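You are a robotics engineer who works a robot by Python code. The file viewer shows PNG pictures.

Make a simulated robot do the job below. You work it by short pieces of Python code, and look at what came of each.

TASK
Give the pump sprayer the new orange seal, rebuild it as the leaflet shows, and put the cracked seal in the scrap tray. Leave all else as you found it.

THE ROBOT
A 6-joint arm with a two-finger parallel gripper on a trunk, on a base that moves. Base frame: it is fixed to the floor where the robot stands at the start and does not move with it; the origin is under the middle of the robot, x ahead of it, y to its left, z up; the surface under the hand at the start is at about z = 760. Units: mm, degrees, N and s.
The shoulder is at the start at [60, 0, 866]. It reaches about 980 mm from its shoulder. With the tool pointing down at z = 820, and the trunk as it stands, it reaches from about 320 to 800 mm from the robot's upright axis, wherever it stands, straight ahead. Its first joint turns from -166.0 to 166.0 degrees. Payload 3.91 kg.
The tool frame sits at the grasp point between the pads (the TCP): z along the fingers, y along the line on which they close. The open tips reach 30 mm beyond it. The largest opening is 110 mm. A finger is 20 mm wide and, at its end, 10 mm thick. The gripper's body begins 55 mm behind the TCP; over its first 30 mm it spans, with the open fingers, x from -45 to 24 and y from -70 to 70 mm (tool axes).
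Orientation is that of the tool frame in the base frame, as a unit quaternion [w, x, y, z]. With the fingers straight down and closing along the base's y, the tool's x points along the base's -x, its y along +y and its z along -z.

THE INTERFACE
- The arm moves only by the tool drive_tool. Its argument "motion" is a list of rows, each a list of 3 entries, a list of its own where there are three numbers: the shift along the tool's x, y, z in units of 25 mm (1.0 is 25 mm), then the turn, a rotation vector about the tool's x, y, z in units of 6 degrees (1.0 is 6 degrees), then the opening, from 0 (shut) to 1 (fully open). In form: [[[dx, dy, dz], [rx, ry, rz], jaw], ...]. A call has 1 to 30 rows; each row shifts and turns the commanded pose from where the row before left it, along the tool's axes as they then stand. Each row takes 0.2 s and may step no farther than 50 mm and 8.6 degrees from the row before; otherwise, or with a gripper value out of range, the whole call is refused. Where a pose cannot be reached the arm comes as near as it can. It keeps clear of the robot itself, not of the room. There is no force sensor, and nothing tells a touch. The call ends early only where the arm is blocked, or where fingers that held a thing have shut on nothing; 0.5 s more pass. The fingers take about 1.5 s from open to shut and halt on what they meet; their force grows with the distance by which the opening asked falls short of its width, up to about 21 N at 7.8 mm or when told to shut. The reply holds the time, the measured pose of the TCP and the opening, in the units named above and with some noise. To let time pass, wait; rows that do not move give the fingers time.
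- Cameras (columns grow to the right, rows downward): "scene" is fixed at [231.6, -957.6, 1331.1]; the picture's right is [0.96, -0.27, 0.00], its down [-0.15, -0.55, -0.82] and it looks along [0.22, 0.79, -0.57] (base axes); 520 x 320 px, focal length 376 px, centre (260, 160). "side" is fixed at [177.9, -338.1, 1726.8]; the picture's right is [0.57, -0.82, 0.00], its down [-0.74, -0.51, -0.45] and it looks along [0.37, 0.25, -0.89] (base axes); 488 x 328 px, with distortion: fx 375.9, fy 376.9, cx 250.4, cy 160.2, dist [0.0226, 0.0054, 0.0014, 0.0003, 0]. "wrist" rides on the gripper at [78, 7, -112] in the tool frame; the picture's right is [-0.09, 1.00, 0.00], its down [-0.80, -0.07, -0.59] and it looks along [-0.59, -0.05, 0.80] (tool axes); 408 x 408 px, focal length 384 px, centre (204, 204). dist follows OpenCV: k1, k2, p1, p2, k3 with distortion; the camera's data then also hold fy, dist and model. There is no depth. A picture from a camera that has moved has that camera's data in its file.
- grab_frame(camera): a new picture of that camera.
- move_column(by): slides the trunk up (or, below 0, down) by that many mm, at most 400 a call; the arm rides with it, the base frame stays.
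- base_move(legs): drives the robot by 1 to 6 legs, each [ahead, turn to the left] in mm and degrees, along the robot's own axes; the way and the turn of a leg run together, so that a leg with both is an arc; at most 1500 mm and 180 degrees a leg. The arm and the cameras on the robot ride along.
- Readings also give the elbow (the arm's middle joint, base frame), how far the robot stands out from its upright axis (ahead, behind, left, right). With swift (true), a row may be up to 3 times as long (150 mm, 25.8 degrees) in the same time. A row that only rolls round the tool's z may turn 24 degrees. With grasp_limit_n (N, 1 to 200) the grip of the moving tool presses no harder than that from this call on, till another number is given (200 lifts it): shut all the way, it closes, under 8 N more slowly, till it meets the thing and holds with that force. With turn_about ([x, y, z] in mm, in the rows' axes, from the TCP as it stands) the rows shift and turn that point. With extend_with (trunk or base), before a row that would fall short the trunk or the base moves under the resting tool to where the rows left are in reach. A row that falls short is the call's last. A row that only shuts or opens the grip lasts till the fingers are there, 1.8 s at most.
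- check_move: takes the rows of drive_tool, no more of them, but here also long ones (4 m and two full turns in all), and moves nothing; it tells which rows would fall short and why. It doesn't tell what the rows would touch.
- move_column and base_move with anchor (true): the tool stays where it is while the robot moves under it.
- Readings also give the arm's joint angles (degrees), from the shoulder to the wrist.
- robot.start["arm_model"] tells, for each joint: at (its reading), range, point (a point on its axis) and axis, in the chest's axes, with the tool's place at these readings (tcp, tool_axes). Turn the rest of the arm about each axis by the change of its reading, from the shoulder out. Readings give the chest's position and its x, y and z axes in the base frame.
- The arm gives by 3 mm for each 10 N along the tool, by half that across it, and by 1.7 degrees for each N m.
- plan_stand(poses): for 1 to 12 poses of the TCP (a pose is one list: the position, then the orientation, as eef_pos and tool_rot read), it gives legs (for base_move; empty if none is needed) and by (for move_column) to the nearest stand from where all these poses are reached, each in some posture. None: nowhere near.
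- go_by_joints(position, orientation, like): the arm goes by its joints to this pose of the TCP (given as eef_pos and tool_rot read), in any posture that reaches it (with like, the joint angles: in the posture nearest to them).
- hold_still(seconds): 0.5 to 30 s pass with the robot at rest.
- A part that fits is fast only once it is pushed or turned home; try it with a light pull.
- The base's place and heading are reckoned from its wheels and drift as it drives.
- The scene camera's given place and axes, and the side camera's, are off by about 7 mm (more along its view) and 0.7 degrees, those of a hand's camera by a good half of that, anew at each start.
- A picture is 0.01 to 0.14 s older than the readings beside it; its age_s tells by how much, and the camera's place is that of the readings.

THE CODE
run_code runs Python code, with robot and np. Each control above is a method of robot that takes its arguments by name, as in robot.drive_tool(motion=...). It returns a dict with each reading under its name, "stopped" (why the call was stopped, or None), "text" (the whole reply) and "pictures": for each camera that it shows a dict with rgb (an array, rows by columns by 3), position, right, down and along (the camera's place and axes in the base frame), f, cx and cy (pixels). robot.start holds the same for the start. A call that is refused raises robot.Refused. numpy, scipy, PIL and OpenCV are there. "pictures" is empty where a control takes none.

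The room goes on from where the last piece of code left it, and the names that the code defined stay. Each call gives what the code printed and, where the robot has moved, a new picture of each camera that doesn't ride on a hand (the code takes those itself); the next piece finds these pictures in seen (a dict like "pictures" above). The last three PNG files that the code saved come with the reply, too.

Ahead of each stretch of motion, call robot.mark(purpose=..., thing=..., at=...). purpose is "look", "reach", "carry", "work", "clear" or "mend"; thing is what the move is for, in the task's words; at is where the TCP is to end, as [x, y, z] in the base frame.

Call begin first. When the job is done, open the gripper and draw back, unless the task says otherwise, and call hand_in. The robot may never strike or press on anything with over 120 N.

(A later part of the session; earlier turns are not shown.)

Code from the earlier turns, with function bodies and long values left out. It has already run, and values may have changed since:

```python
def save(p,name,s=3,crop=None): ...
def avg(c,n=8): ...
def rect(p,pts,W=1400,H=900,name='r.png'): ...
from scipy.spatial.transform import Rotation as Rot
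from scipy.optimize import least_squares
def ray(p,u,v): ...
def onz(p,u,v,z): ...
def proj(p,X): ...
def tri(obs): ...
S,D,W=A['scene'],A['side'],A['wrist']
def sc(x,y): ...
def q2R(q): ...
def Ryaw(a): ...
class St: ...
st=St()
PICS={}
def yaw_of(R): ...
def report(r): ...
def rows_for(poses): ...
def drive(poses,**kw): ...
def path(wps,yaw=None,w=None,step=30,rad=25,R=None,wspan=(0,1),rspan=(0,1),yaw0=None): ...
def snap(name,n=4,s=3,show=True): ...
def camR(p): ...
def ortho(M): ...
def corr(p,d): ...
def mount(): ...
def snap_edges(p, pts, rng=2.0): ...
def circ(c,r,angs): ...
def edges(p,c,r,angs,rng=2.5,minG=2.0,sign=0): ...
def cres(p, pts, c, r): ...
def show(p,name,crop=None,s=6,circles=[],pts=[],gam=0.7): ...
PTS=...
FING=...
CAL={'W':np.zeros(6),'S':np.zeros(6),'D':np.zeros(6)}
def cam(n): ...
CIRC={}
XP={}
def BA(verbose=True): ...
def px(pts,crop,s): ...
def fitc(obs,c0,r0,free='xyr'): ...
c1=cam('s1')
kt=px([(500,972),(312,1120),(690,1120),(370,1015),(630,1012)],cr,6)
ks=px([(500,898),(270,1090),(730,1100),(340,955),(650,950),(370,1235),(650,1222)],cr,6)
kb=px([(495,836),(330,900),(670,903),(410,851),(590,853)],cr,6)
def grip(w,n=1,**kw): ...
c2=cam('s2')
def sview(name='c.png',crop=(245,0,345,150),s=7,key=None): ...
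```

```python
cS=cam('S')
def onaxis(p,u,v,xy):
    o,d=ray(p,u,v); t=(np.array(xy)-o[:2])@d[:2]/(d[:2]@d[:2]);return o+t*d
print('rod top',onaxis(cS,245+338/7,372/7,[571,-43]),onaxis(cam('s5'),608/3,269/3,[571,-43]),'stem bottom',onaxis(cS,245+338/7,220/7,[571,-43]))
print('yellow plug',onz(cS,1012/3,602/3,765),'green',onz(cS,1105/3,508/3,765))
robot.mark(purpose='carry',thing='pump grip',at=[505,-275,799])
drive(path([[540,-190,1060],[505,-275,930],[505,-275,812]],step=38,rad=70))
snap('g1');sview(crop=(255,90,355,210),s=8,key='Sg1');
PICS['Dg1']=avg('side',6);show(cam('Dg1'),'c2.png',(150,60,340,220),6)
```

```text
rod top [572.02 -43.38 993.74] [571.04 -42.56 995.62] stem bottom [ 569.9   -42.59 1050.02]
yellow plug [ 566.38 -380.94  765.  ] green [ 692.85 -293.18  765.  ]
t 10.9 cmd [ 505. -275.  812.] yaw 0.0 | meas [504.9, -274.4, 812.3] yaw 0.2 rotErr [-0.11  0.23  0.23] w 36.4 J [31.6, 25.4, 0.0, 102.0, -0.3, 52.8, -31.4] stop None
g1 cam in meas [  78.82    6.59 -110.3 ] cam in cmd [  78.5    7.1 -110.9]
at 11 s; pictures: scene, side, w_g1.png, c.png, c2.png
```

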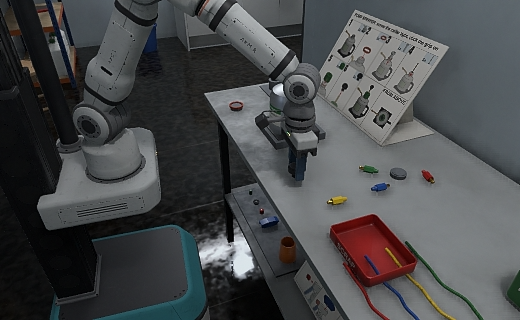

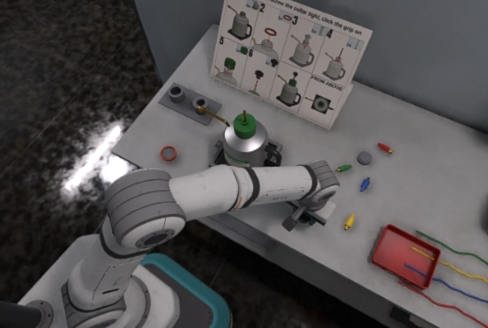

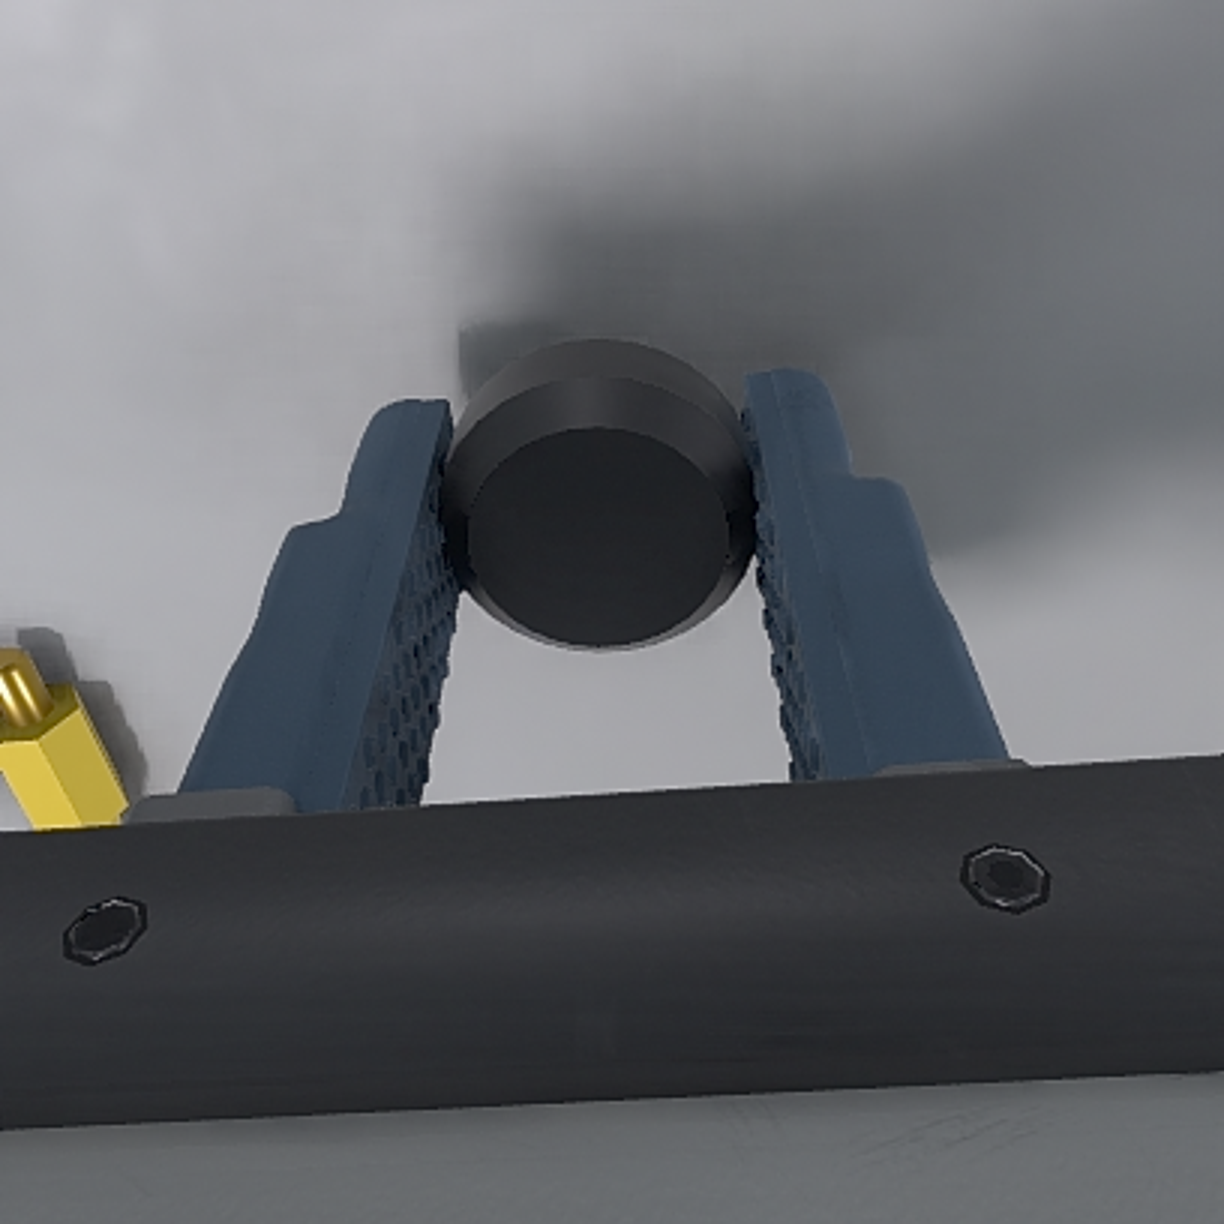

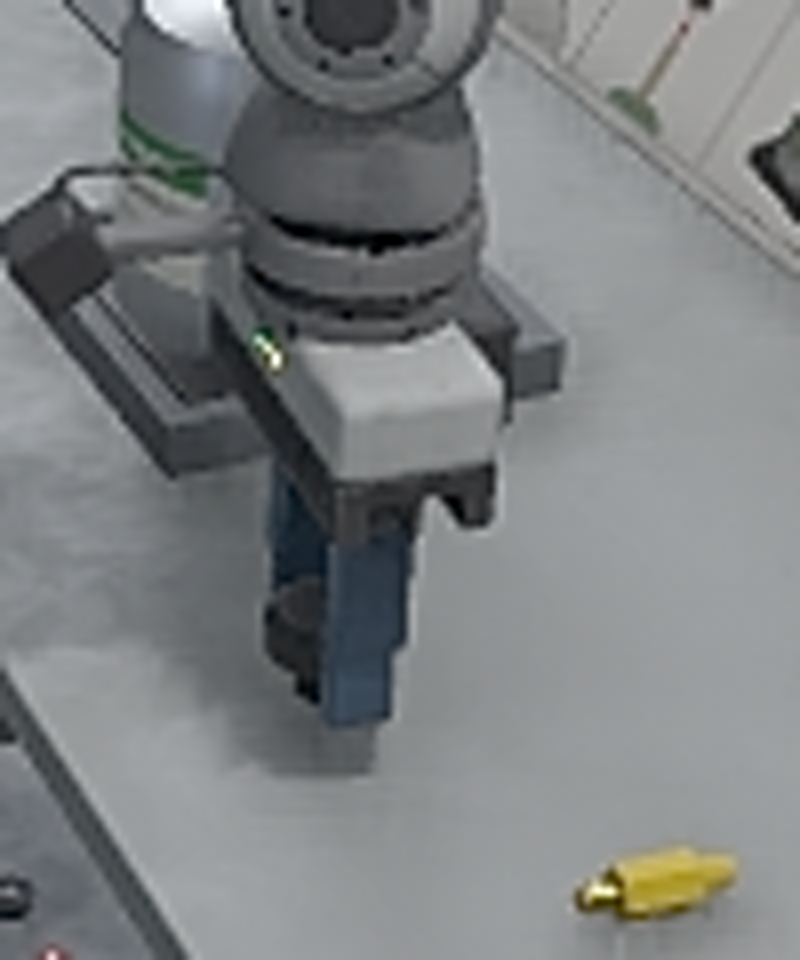

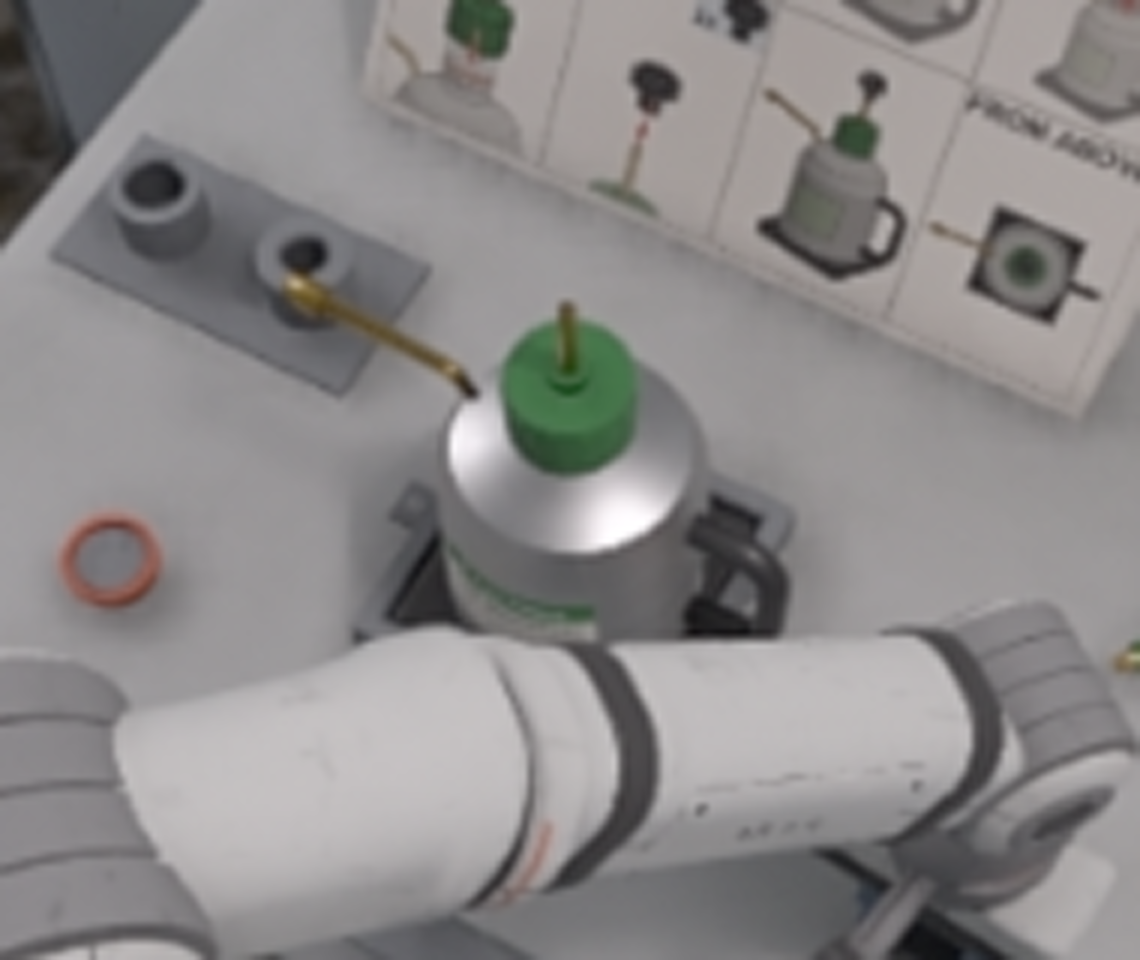

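```python
OFF={}
def camRM():
    return ortho(np.mean([p['meas_R'].T@camR(p) for p in PICS.values() if 'meas_R' in p],0))
MT=np.array([78.4,7.2,-110.4]); MR=camRM()
def mount(): return dict(position=MT,right=MR[:,0],down=MR[:,1],along=MR[:,2],f=W['f'],cx=204.,cy=204.)
def toolpose(n):
    p=PICS[n]
    if 'tp' not in p:
        R=ortho(2*ortho(camR(p))@MR.T+p['meas_R'])
        c=[p['position']-R@MT,p['meas_p']]
        if np.linalg.norm(p['cmd_p']-np.mean(c,0))<2.2: c.append(p['cmd_p'])
        p['tp']=(np.mean(c,0),R)
    return p['tp']
def wcam(n,cal,off):
    p=PICS[n];t,R=toolpose(n);m=corr(mount(),cal)
    R=Rot.from_rotvec(np.radians(off[3:])).as_matrix()@R;t=t+off[:3]
    q=dict(p);q['position']=t+R@m['position'];q['f']=m['f']
    for k in ['right','down','along']: q[k]=R@m[k]
    q['T']=t;q['R']=R
    return q
def cam(n):
    if n[0] in 'SD': return corr(PICS[n],CAL[n[0]])
    return wcam(n,CAL['W'],OFF.get(n,np.zeros(6)))
CAL['W']=np.r_[CAL['W'][:6],0]
def BA(verbose=True):
    M=mount(); names=list(PTS); cn=list(CIRC)
    wn=sorted({k for n in names for k in PTS[n] if k[0] not in 'SD'}|{k for n in cn for k in CIRC[n]['obs'] if k[0] not in 'SD'})
    X0=[tri([(cam(k),*uv) for k,uv in PTS[n].items()])[0] for n in names]
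    x0=np.r_[CAL['W'],CAL['S'],CAL['D'],0,0,0,np.ravel(X0),np.ravel([np.r_[CIRC[n]['c'],CIRC[n]['r']] for n in cn]),np.ravel([OFF.get(k,np.zeros(6)) for k in wn])]
    o1=22+3*len(names);o2=o1+4*len(cn)
    def f(x,det=False):
        cache={k:wcam(k,x[:7],x[o2+6*i:o2+6*i+6]) for i,k in enumerate(wn)}
        def cm(k):
            if k not in cache: cache[k]=corr(PICS[k],x[7:13] if k[0]=='S' else x[13:19])
            return cache[k]
        res=[x[:7]/[3,3,6,.3,.3,.3,0.7],x[7:13]/[6,6,10,.6,.6,.6],x[13:19]/[6,6,10,.6,.6,.6],x[19:22]/[0.5,0.3,0.5],(x[o2:].reshape(-1,6)/[.4,.4,.4,.08,.08,.08]).ravel()];dd={}
        m=corr(M,x[:7])
        fr=np.array([proj(m,[X[0]+np.sign(X[0])*x[19],X[1]+np.sign(X[1])*x[20],X[2]+x[21]])[0]-uv for X,uv in FING]);res.append(fr.ravel()/0.7);dd['fing']=fr.ravel()
        for i,n in enumerate(names):
            X=x[22+3*i:25+3*i]
            e=np.ravel([proj(cm(k),X)[0]-uv for k,uv in PTS[n].items()]);res.append(e/0.5);dd[n]=(X,e)
        ax={}
        for i,n in enumerate(cn):
            v=x[o1+4*i:o1+4*i+4];l={}
            if 'axis' in CIRC[n]: ax.setdefault(CIRC[n]['axis'],[]).append(v[:2])
            for k,pts in CIRC[n]['obs'].items():
                e=cres(cm(k),pts,v[:3],v[3]);res.append(e/0.3*min(1,np.sqrt(8/len(e))));l[k]=round(float(np.sqrt(np.mean(e**2))),2)
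            dd['C_'+n]=(v,l)
        for a in ax.values(): res.append(((np.array(a)-np.mean(a,0))/0.3).ravel())
        return dd if det else np.concatenate(res)
    s=least_squares(f,x0,loss='soft_l1',f_scale=1.5,max_nfev=12);x=s.x
    CAL.update(W=x[:7],S=x[7:13],D=x[13:19])
    for i,n in enumerate(names): XP[n]=x[22+3*i:25+3*i]
    for i,n in enumerate(cn): CIRC[n]['c']=x[o1+4*i:o1+4*i+3];CIRC[n]['r']=x[o1+4*i+3]
    for i,k in enumerate(wn): OFF[k]=x[o2+6*i:o2+6*i+6]
    sd=np.sqrt(np.diag(np.linalg.pinv(s.jac.T@s.jac)))
    print(CAL,x[19:22],'sdW',sd[:7])
    for k,v in f(x,True).items():
        if verbose or k.startswith('C_'): print(k,v)
    if verbose: print(OFF)
PTS['bolt']['s2']=(930/3,10/3);PTS['tab2']['s2']=(961/3,43/3);PTS['tab2']['s4']=(934/3,19/3)
PTS['pl1'].update(s2=(1157/3,88/3),D=(150+341/6,60+391/6));PTS['pl2'].update(s2=(1139/3,368/3),s4=(1103/3,326/3),s5=(1071/3,290/3))
PTS['fr4'].update(s2=(909/3,299/3),s4=(887/3,259/3),s5=(867/3,224/3))
PTS['fr3'].update(s2=(427/3,386/3),s4=(437/3,341/3),s5=(450/3,303/3))
PTS['tab3']={'s1':(337/3,190/3),'s2':(279/3,97/3),'s4':(303/3,70/3),'s5':(326/3,48/3)}
PTS['pl3']={'S':(215+354/8,30+449/8),'D':(150+52/6,60+253/6)}
PTS['rod']={'s5':(608/3,269/3),'S':(245+338/7,372/7),'D':(150+567/6,60+308/6)}
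PTS['puck']={'s5':(24/3,556/3),'S':(1195/3,517/3),'D':(1094/3,472/3)}
PTS['yel']={'g1':(35/3,742/3),'S':(255+624/8,90+886/8)}
del PTS['yel']
FING+= [((10,28.2,30),(823/3,367/3)),((-10,28.2,30),(819/3,497/3)),((10,-28.2,30),(371/3,406/3)),((-10,-28.2,30),(402/3,531/3))]
def addc(name,c,r,spec,axis=None,rng=2.5,minG=2.0,sign=0):
    C=CIRC.setdefault(name,dict(c=np.array(c,float),r=r,obs={}))
    if axis: C['axis']=axis
    for k,an in spec.items():
        p=cam(k);e=edges(p,C['c'],C['r'],an,rng,minG,sign)
        for it in range(2):
            v,_=fitc([(p,e)],C['c'],C['r']);d=np.abs(cres(p,e,v[:3],v[3]));e=e[d<max(0.35,2.5*np.median(d))]
        C['obs'][k]=e;print(name,k,len(e),fitc([(p,e)],C['c'],C['r']))
ar=lambda a,b,s=8:np.arange(a,b+.1,s)
addc('sh',[570.8,-42.5,893.4],52.1,{'s0':ar(130,270),'s1':np.r_[ar(40,85),ar(110,320)],'s2':np.r_[ar(40,85),ar(110,130),ar(240,320)],'s4':np.r_[ar(30,85),ar(110,130),ar(240,330)],'s5':np.r_[ar(30,85),ar(245,330)]},axis='tank')
addc('ct',[570.8,-42.9,948],27.6,{'s1':ar(130,230),'s2':ar(130,230),'s4':ar(130,230),'s5':ar(130,230)},axis='tank',sign=-1)
del CIRC['ct']
BA()
c0=cam('s0')
print('table',onaxis(c0,604/3,286/3,XP['fr1'][:2]),onaxis(c0,355/8,110+117/8,XP['fr2'][:2]),onaxis(cam('S'),215+492/8,30+955/8,XP['fr2'][:2]))
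```

```text
sh s0 18 (array([569.16, -42.65, 893.4 ,  51.29]), 0.21)
sh s1 26 (array([571.24, -42.55, 893.4 ,  52.1 ]), 0.12)
sh s2 11 (array([570.22, -42.34, 893.4 ,  51.94]), 0.07)
sh s4 15 (array([570.69, -42.18, 893.4 ,  51.89]), 0.19)
sh s5 11 (array([571.02, -42.01, 893.4 ,  51.81]), 0.14)
ct s1 10 (array([572.54, -42.44, 948.  ,  28.95]), 0.22)
ct s2 10 (array([570.28, -42.81, 948.  ,  27.74]), 0.14)
ct s4 10 (array([571.34, -42.39, 948.  ,  28.36]), 0.2)
ct s5 12 (array([571.21, -42.07, 948.  ,  27.78]), 0.14)
{'W': array([ 1.39,  0.78,  7.87, -0.06, -0.15,  0.1 , -0.3 ]), 'S': array([-5.5 ,  0.43, -0.59, -0.13, -0.32,  0.27]), 'D': array([ 0.34, -0.77, -5.35, -0.08, -0.44,  0.24])} [-0.42  0.45 -0.01] sdW [0.52 0.56 1.38 0.17 0.18 0.09 0.54]
fing [-0.35 -0.23  0.14  0.4  -1.14 -0.41 -0.17 -1.35  0.09  0.13  0.14  0.1
  0.13  0.41  0.18 -0.03 -0.46  0.06  0.17  0.37  0.72 -0.07  0.36  0.12]
bolt (array([561.08,  48.1 , 763.05]), array([ 0.31, -0.  ,  0.04,  0.34,  0.18, -0.36, -0.31, -0.42]))
tab1 (array([548.01,  56.11, 761.75]), array([ 0.07,  0.04, -0.07, -0.04]))
tab2 (array([570.8 ,  57.85, 763.61]), array([ 0.13,  0.16, -0.22, -0.52,  0.12,  0.09, -0.04,  0.17]))
pl1 (array([588.12, 116.01, 764.05]), array([-0.34, -0.08,  0.21,  0.01, -0.09,  0.76,  0.15,  0.21]))
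pl2 (array([675.85, 125.12, 766.81]), array([ 0.1 , -0.04, -0.19,  0.24, -0.13, -0.23, -0.04, -0.08,  0.08,
        0.07, -0.03, -0.23]))
fr4 (array([638.69,  43.28, 782.18]), array([-0.01,  0.08,  0.1 , -0.34, -0.05,  0.09, -0.13, -0.01,  0.11,
        0.14]))
fr1 (array([486.09,  28.22, 776.99]), array([-0.09, -0.16,  0.1 ,  0.08, -0.  , -0.92]))
fr2 (array([ 500.47, -127.54,  779.77]), array([ 0.04,  0.1 , -0.24,  0.04,  0.07,  0.14]))
fr3 (array([ 655.6 , -111.78,  778.57]), array([ 0.41, -0.16,  0.03, -0.07, -0.13, -0.14,  0.3 , -0.04, -0.15,
        0.02]))
bolt2 (array([ 578.86, -132.26,  762.79]), array([-0.07, -0.  , -0.18,  0.21, -0.05, -0.43]))
leaf (array([ 787.24, -196.42,  762.52]), array([ 0.1 ,  0.45, -0.68,  0.32,  0.14,  0.34]))
seal (array([449.34, 147.37, 772.75]), array([-0.01,  0.06, -0.19,  0.08, -0.07, -0.01]))
knob (array([ 569.96,  -42.37, 1014.19]), array([-0.03, -0.06,  0.21, -0.09, -0.07, -0.16]))
collar (array([568.87, -42.23, 946.88]), array([-0.  ,  0.06, -0.27,  0.13]))
tab3 (array([ 568.36, -142.76,  758.37]), array([ 0.17,  0.03,  0.14,  0.06, -0.03, -0.16, -0.33,  0.06]))
pl3 (array([571.38, 294.07, 761.69]), array([ 0.58, -0.17, -0.28,  0.35]))
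rod (array([570.41, -42.59, 996.41]), array([ 0.05,  0.02, -0.05, -0.14,  0.17,  0.28]))
puck (array([ 758.5 , -323.93,  767.88]), array([ 0.06, -0.15,  0.28, -0.27,  0.06,  0.2 ]))
C_sh (array([569.73, -42.18, 894.48,  51.95]), {'s0': 0.24, 's1': 0.18, 's2': 0.08, 's4': 0.19, 's5': 0.15})
{'s0': array([ 0.1 ,  0.  ,  0.18, -0.02, -0.03,  0.01]), 's1': array([-0.28,  0.15, -0.36,  0.01,  0.01,  0.03]), 's2': array([ 0.29, -0.01, -0.06, -0.  , -0.02, -0.01]), 's4': array([-0.02, -0.07,  0.04,  0.01,  0.  , -0.01]), 's5': array([-0.07, -0.07,  0.15, -0.03,  0.03,  0.  ])}
table [486.08  28.17 756.34] [ 500.58 -127.44  758.69] [ 501.44 -127.86  759.43]
at 11 s; pictures: none, as the robot has not moved
```

```python
print('stem bottom',onaxis(cam('S'),245+338/7,220/7,[567.5,-50.3]))
drive(path([[505,-275,797]],step=5))
snap('g2',show=False)
robot.mark(purpose='clear',thing='pump grip',at=[505,-275,797])
drive([(st.p,st.R,w/110) for w in (36,42,50)])
snap('g3');sview(crop=(255,110,355,210),s=8);
```

```text
stem bottom [ 565.38  -49.51 1054.63]
t 12.1 cmd [ 505. -275.  797.] yaw 0.0 | meas [504.8, -275.4, 795.6] yaw 0.2 rotErr [-0.11  0.23  0.23] w 36.4 J [31.6, 26.7, 0.0, 102.5, -0.3, 50.9, -31.5] stop None
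g2 cam in meas [  78.42    7.19 -111.6 ] cam in cmd [  78.2    6.7 -110.5]
t 13.0 cmd [ 505. -275.  797.] yaw 0.0 | meas [505.8, -275.2, 796.3] yaw 0.1 rotErr [-0.34 -0.11  0.11] w 50.2 J [31.7, 26.5, 0.0, 102.8, -0.2, 50.4, -31.6] stop None
g3 cam in meas [  79.36    6.79 -110.8 ] cam in cmd [  78.8    7.1 -109.9]
at 13 s; pictures: scene, side, w_g3.png, c.png
```

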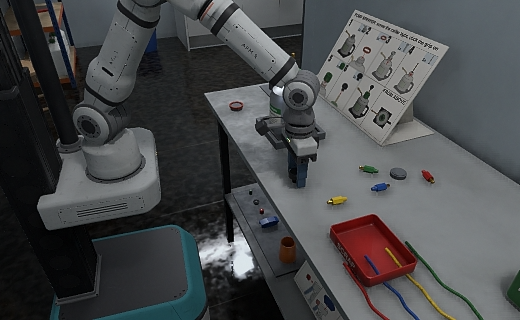

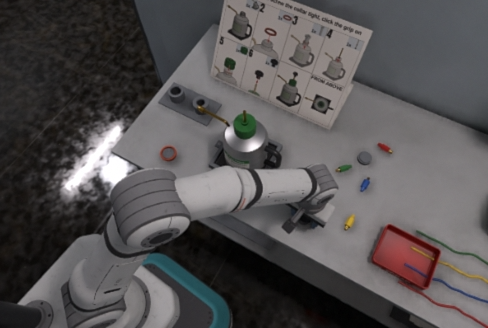

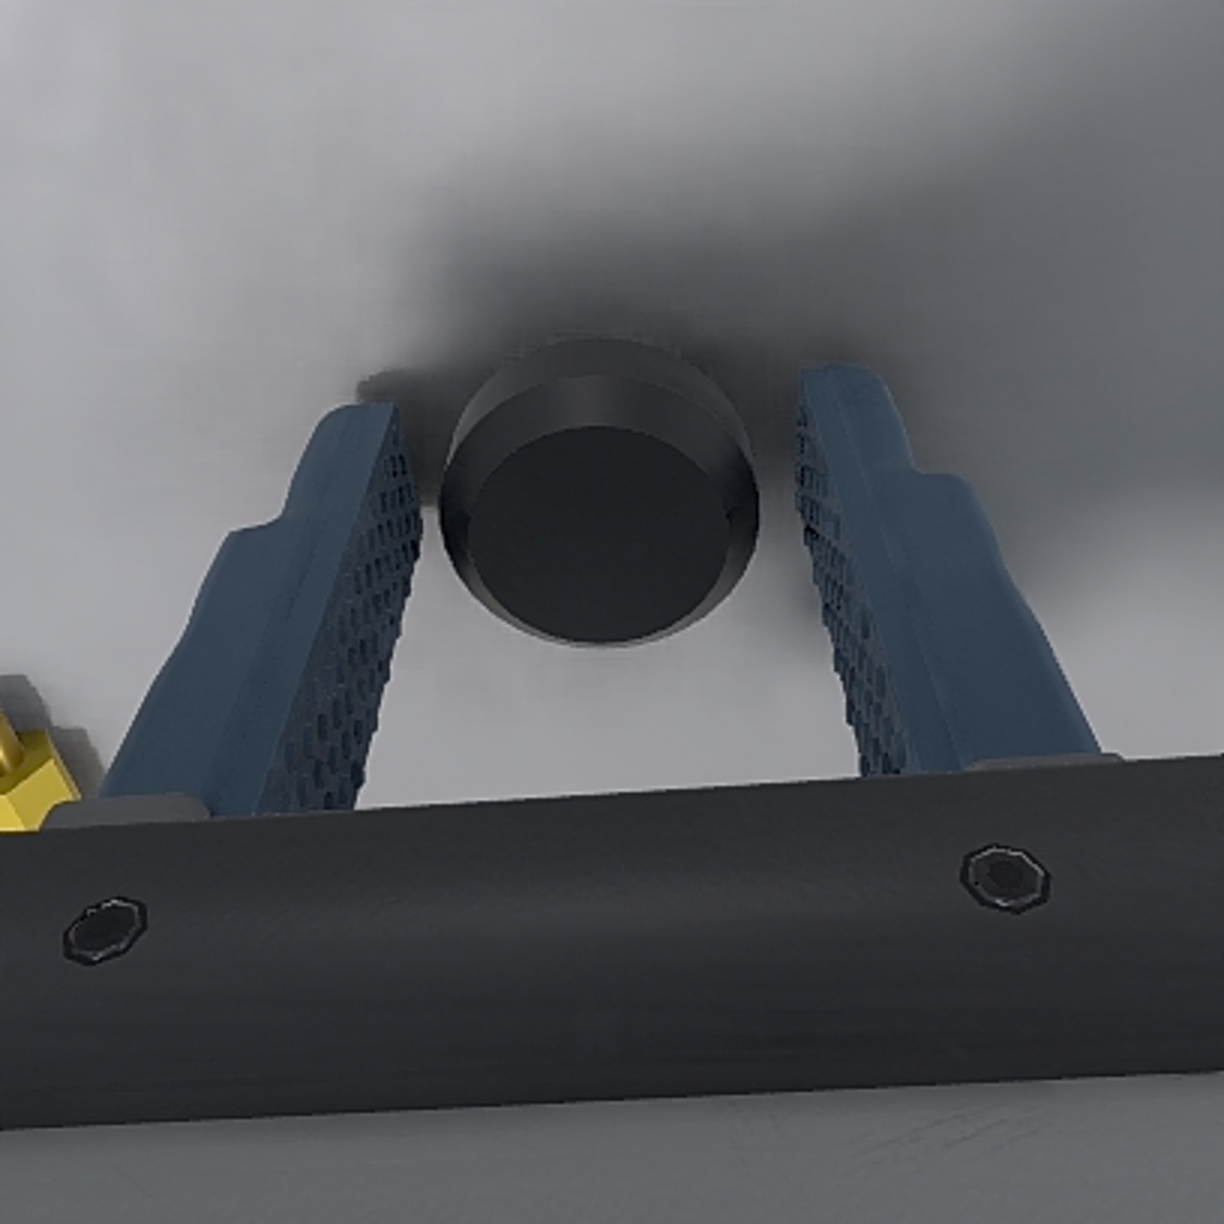

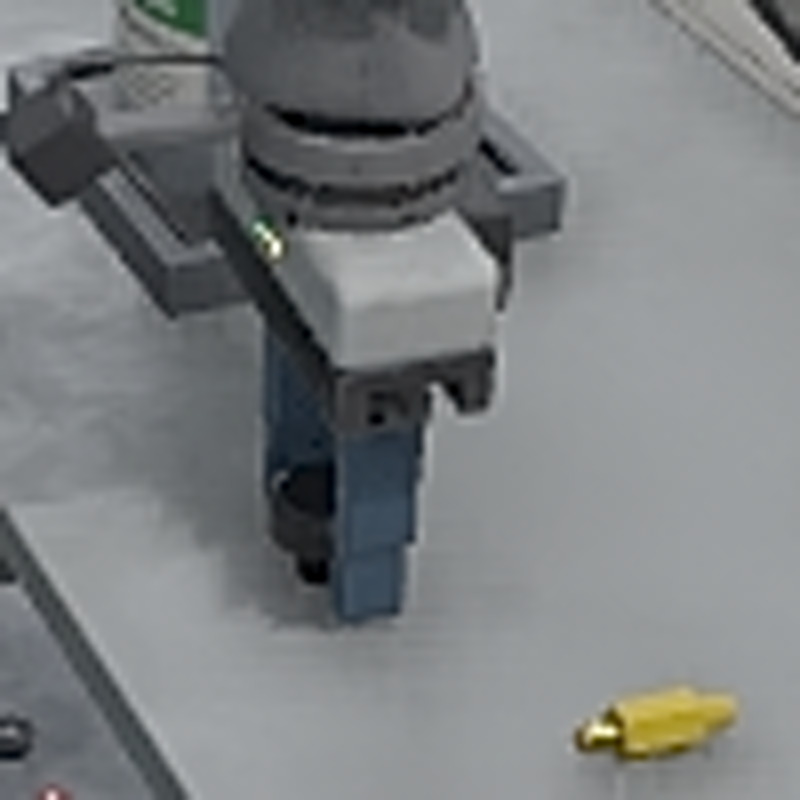

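```python
robot.mark(purpose='reach',thing='collar',at=[570.3,-42.6,952])
drive(path([[505,-275,920],[545,-150,1055],[570.3,-42.6,1050],[570.3,-42.6,1020]],yaw=-165,w=76,step=35,rad=45,wspan=(0.3,0.9)))
snap('c1');
c=cam('c1');show(c,'c.png',(100,0,310,210),5,circles=[(CIRC['sh']['c'],CIRC['sh']['r']),([570.3,-42.6,948.5],27.6),([570.3,-42.6,996.4],3)])
```

```text
t 18.5 cmd [ 570.3  -42.6 1020. ] yaw -165.0 | meas [571.1, -42.9, 1019.8] yaw -164.9 rotErr [0.08 0.24 0.06] w 75.3 J [4.8, 15.3, 0.0, 83.3, 0.1, 81.6, 160.1] stop None
c1 cam in meas [  76.66    6.17 -110.3 ] cam in cmd [  77.77    6.86 -109.8 ]
at 18 s; pictures: scene, side, w_c1.png, c.png
```

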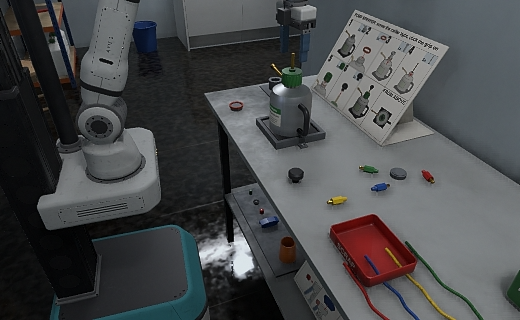

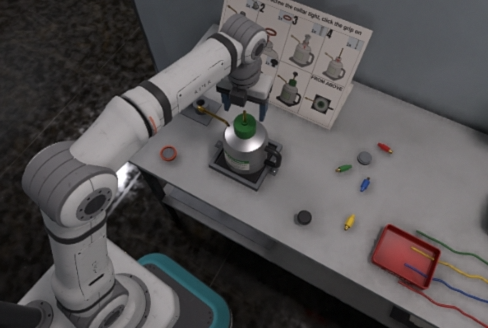

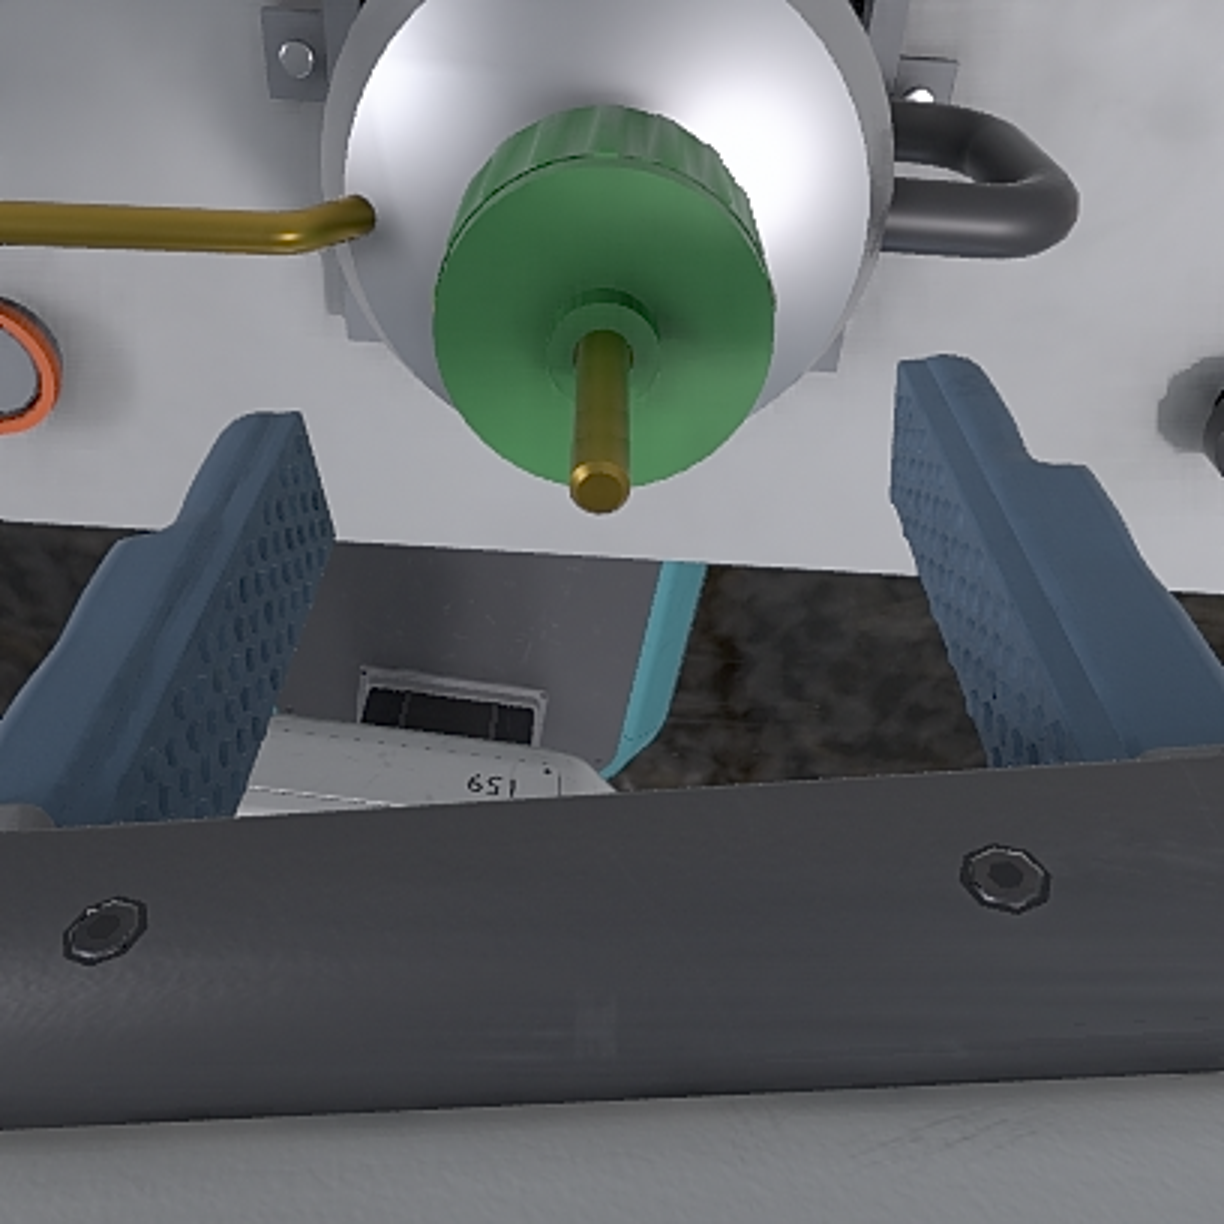

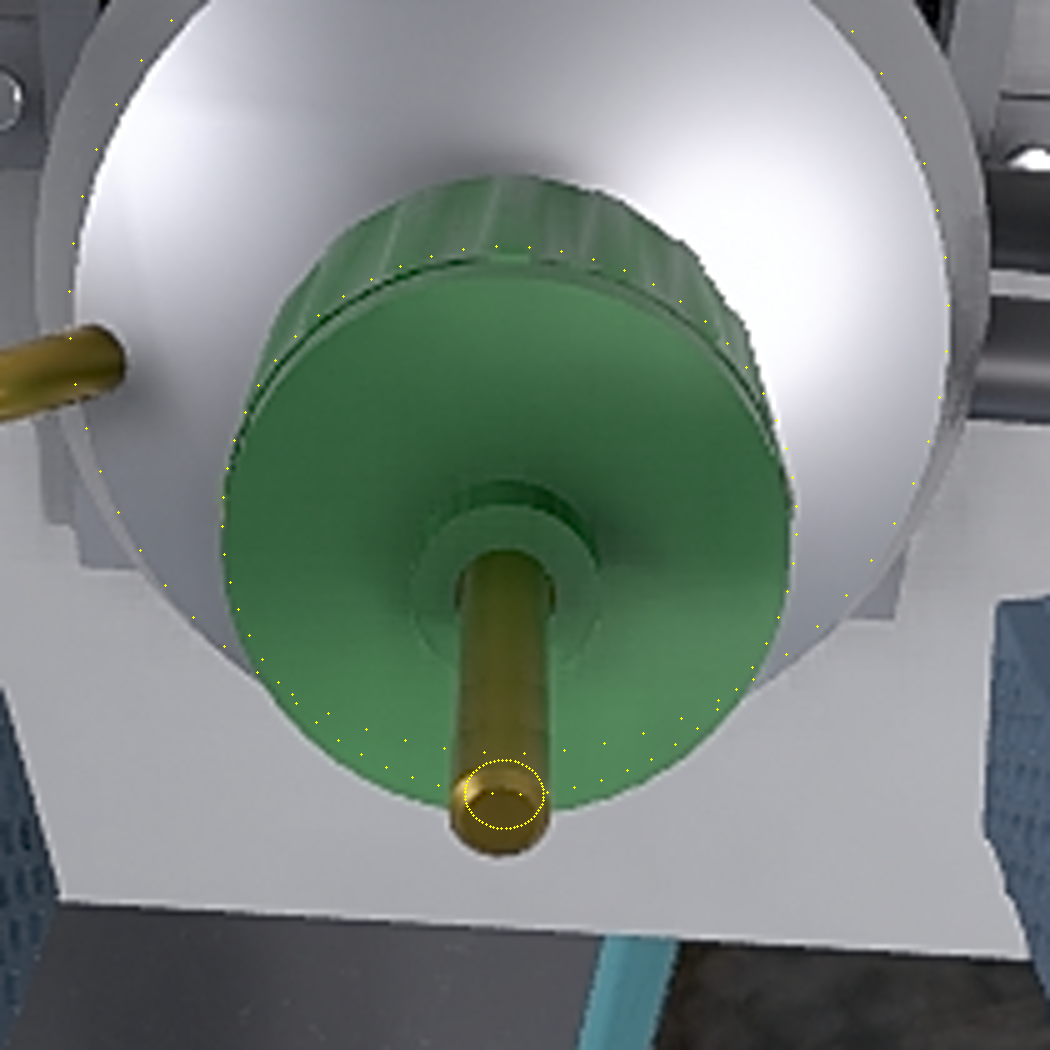

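```python
PTS['bolt']['c1']=(297/3,57/3);PTS['tab1']['c1']=(270/3,97/3);PTS['tab2']['c1']=(261/3,8/3)
PTS['fr1']['c1']=(349/3,339/3);PTS['fr2']['c1']=(836/3,372/3)
PTS['rod']['c1']=(100+500/5,820/5)
PTS.pop('collar');PTS.pop('bolt2')
CIRC['sh']['c']=np.array([567.8,-42.8,894.5])
addc('sh',0,0,{'c1':np.r_[ar(-130,-35),ar(60,85),ar(110,150)]},rng=2.5)
addc('ct',[568.3,-43,948.5],27.7,{'c1':np.r_[ar(115,180,6),ar(210,275,6)]},axis='tank')
CIRC['ct']['c']=np.array([570.3,-42.6,948.5])
addc('ct',0,0,{'s5':np.r_[ar(-80,-15,6),ar(15,80,6)],'s4':np.r_[ar(-80,-40,6),ar(40,80,6)],'s1':np.r_[ar(-80,-50,5),ar(50,80,5)]})
BA()
```

```text
sh c1 18 (array([568.01, -42.8 , 894.5 ,  52.02]), 0.13)
ct c1 21 (array([567.74, -42.72, 948.5 ,  27.6 ]), 0.09)
ct s5 22 (array([570.04, -42.32, 948.5 ,  27.45]), 0.12)
ct s4 11 (array([569.91, -42.43, 948.5 ,  27.54]), 0.07)
ct s1 11 (array([570.42, -42.31, 948.5 ,  27.33]), 0.09)
{'W': array([ 1.75,  0.99,  7.17, -0.02, -0.27,  0.07, -0.4 ]), 'S': array([-4.98,  0.54, -0.9 , -0.01, -0.41,  0.34]), 'D': array([-0.93, -2.03, -6.49, -0.16, -0.4 ,  0.28])} [-0.37  0.69  0.02] sdW [0.24 0.42 1.09 0.11 0.08 0.08 0.44]
fing [-0.55 -0.19 -0.    0.45 -0.84 -0.38  0.13 -1.37  0.1   0.16  0.19  0.13
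  0.11  0.45  0.19 -0.02 -0.33  0.07  0.34  0.39  0.53 -0.01  0.22  0.15]
bolt (array([560.02,  47.56, 764.77]), array([ 0.31,  0.13,  0.08,  0.25,  0.26, -0.36, -0.22, -0.63,  0.12,
       -0.09]))
tab1 (array([547.19,  55.71, 762.9 ]), array([ 0.19,  0.07, -0.01, -0.04,  0.15,  0.02]))
tab2 (array([570.5 ,  57.79, 763.27]), array([ 0.51, -0.14, -0.16, -0.39,  0.18,  0.37,  0.07,  0.44,  0.39,
        0.33]))
pl1 (array([587.38, 115.51, 764.9 ]), array([-0.29, -0.06,  0.18,  0.  ,  0.03,  0.81,  0.16,  0.19]))
pl2 (array([675.04, 124.53, 767.59]), array([ 0.1 , -0.03, -0.22,  0.22, -0.02, -0.17, -0.04, -0.09,  0.13,
        0.06, -0.02, -0.2 ]))
fr4 (array([637.81,  42.77, 783.21]), array([-0.  ,  0.09,  0.08, -0.35, -0.05,  0.08, -0.12, -0.02,  0.12,
        0.17]))
fr1 (array([483.86,  27.39, 781.46]), array([-0.73, -0.27, -0.17, -0.21, -0.18, -0.94, -0.32, -0.29]))
fr2 (array([ 499.37, -127.68,  781.88]), array([-0.08,  0.15, -0.2 ,  0.2 ,  0.12,  0.07, -0.16, -0.01]))
fr3 (array([ 654.08, -111.96,  780.97]), array([ 0.4 , -0.1 , -0.  , -0.17, -0.15, -0.12,  0.29, -0.06, -0.13,
        0.  ]))
leaf (array([ 785.32, -196.63,  764.76]), array([ 0.08,  0.48, -0.69,  0.39,  0.08,  0.3 ]))
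seal (array([447.85, 145.97, 776.56]), array([-0.01,  0.05, -0.19,  0.09, -0.05, -0.03]))
knob (array([ 568.8 ,  -42.32, 1015.99]), array([-0.04, -0.02,  0.06,  0.05, -0.13, -0.2 ]))
tab3 (array([ 567.37, -143.14,  759.63]), array([ 0.18,  0.02,  0.14,  0.05, -0.03, -0.17, -0.32,  0.1 ]))
pl3 (array([569.39, 291.82, 765.88]), array([ 0.59, -0.12, -0.3 ,  0.32]))
rod (array([569.43, -42.46, 998.27]), array([ 0.22,  0.01, -0.13, -0.03,  0.13,  0.15,  0.13,  0.02]))
puck (array([ 756.75, -323.98,  769.99]), array([ 0.05, -0.16,  0.3 , -0.24,  0.03,  0.14]))
C_sh (array([568.93, -42.37, 895.71,  51.87]), {'s0': 0.22, 's1': 0.2, 's2': 0.07, 's4': 0.2, 's5': 0.15, 'c1': 0.13})
C_ct (array([568.98, -42.41, 950.51,  27.34]), {'c1': 0.1, 's5': 0.12, 's4': 0.08, 's1': 0.11})
{'s0': array([ 0.15, -0.09,  0.31, -0.03, -0.02,  0.03]), 's1': array([-0.29,  0.15, -0.22,  0.02,  0.01,  0.03]), 's2': array([ 0.2 , -0.08, -0.  ,  0.  , -0.01, -0.01]), 's4': array([-0.08, -0.01,  0.03, -0.  , -0.  , -0.02]), 's5': array([-0.13, -0.04,  0.11, -0.02,  0.03, -0.  ]), 'c1': array([ 0.14,  0.07, -0.25,  0.01, -0.01, -0.01])}
at 18 s; pictures: none, as the robot has not moved
```

```python
AX=np.array([569.0,-42.4])
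drive(path([[*AX,954]],w=68,step=16))
snap('c2',show=False)
grip(0)
snap('c3')
robot.mark(purpose='work',thing='collar',at=[*AX,954])
drive([(st.p,Ryaw(a),0) for a in [-160,-152,-140,-125,-110,-95,-80,-65,-50]])
snap('c4');sview();
```

```text
t 19.9 cmd [569.  -42.4 954. ] yaw -165.0 | meas [569.2, -43.7, 952.1] yaw -164.9 rotErr [0.08 0.24 0.06] w 69.3 J [4.9, 16.4, 0.0, 92.0, 0.1, 71.7, 160.0] stop None
c2 cam in meas [  78.38    6.32 -111.31] cam in cmd [  78.66    7.82 -109.1 ]
t 21.1 cmd [569.  -42.4 954. ] yaw -165.0 | meas [568.9, -41.1, 952.5] yaw -164.9 rotErr [0.2  0.26 0.06] w 54.2 J [4.9, 16.3, 0.0, 92.2, 0.1, 71.7, 160.0] stop None
c3 cam in meas [  76.92    8.19 -110.5 ] cam in cmd [  77.55    7.32 -108.7 ]
t 23.3 cmd [569.  -42.4 954. ] yaw -50.0 | meas [569.7, -42.0, 953.4] yaw -50.0 rotErr [-0.1   0.05  0.05] w 54.2 J [4.7, 16.3, 0.0, 92.0, -0.2, 71.7, 45.2] stop None
c4 cam in meas [  78.94    7.57 -110.48] cam in cmd [  78.89    8.5  -109.8 ]
at 23 s; pictures: scene, side, w_c3.png, w_c4.png, c.png
```

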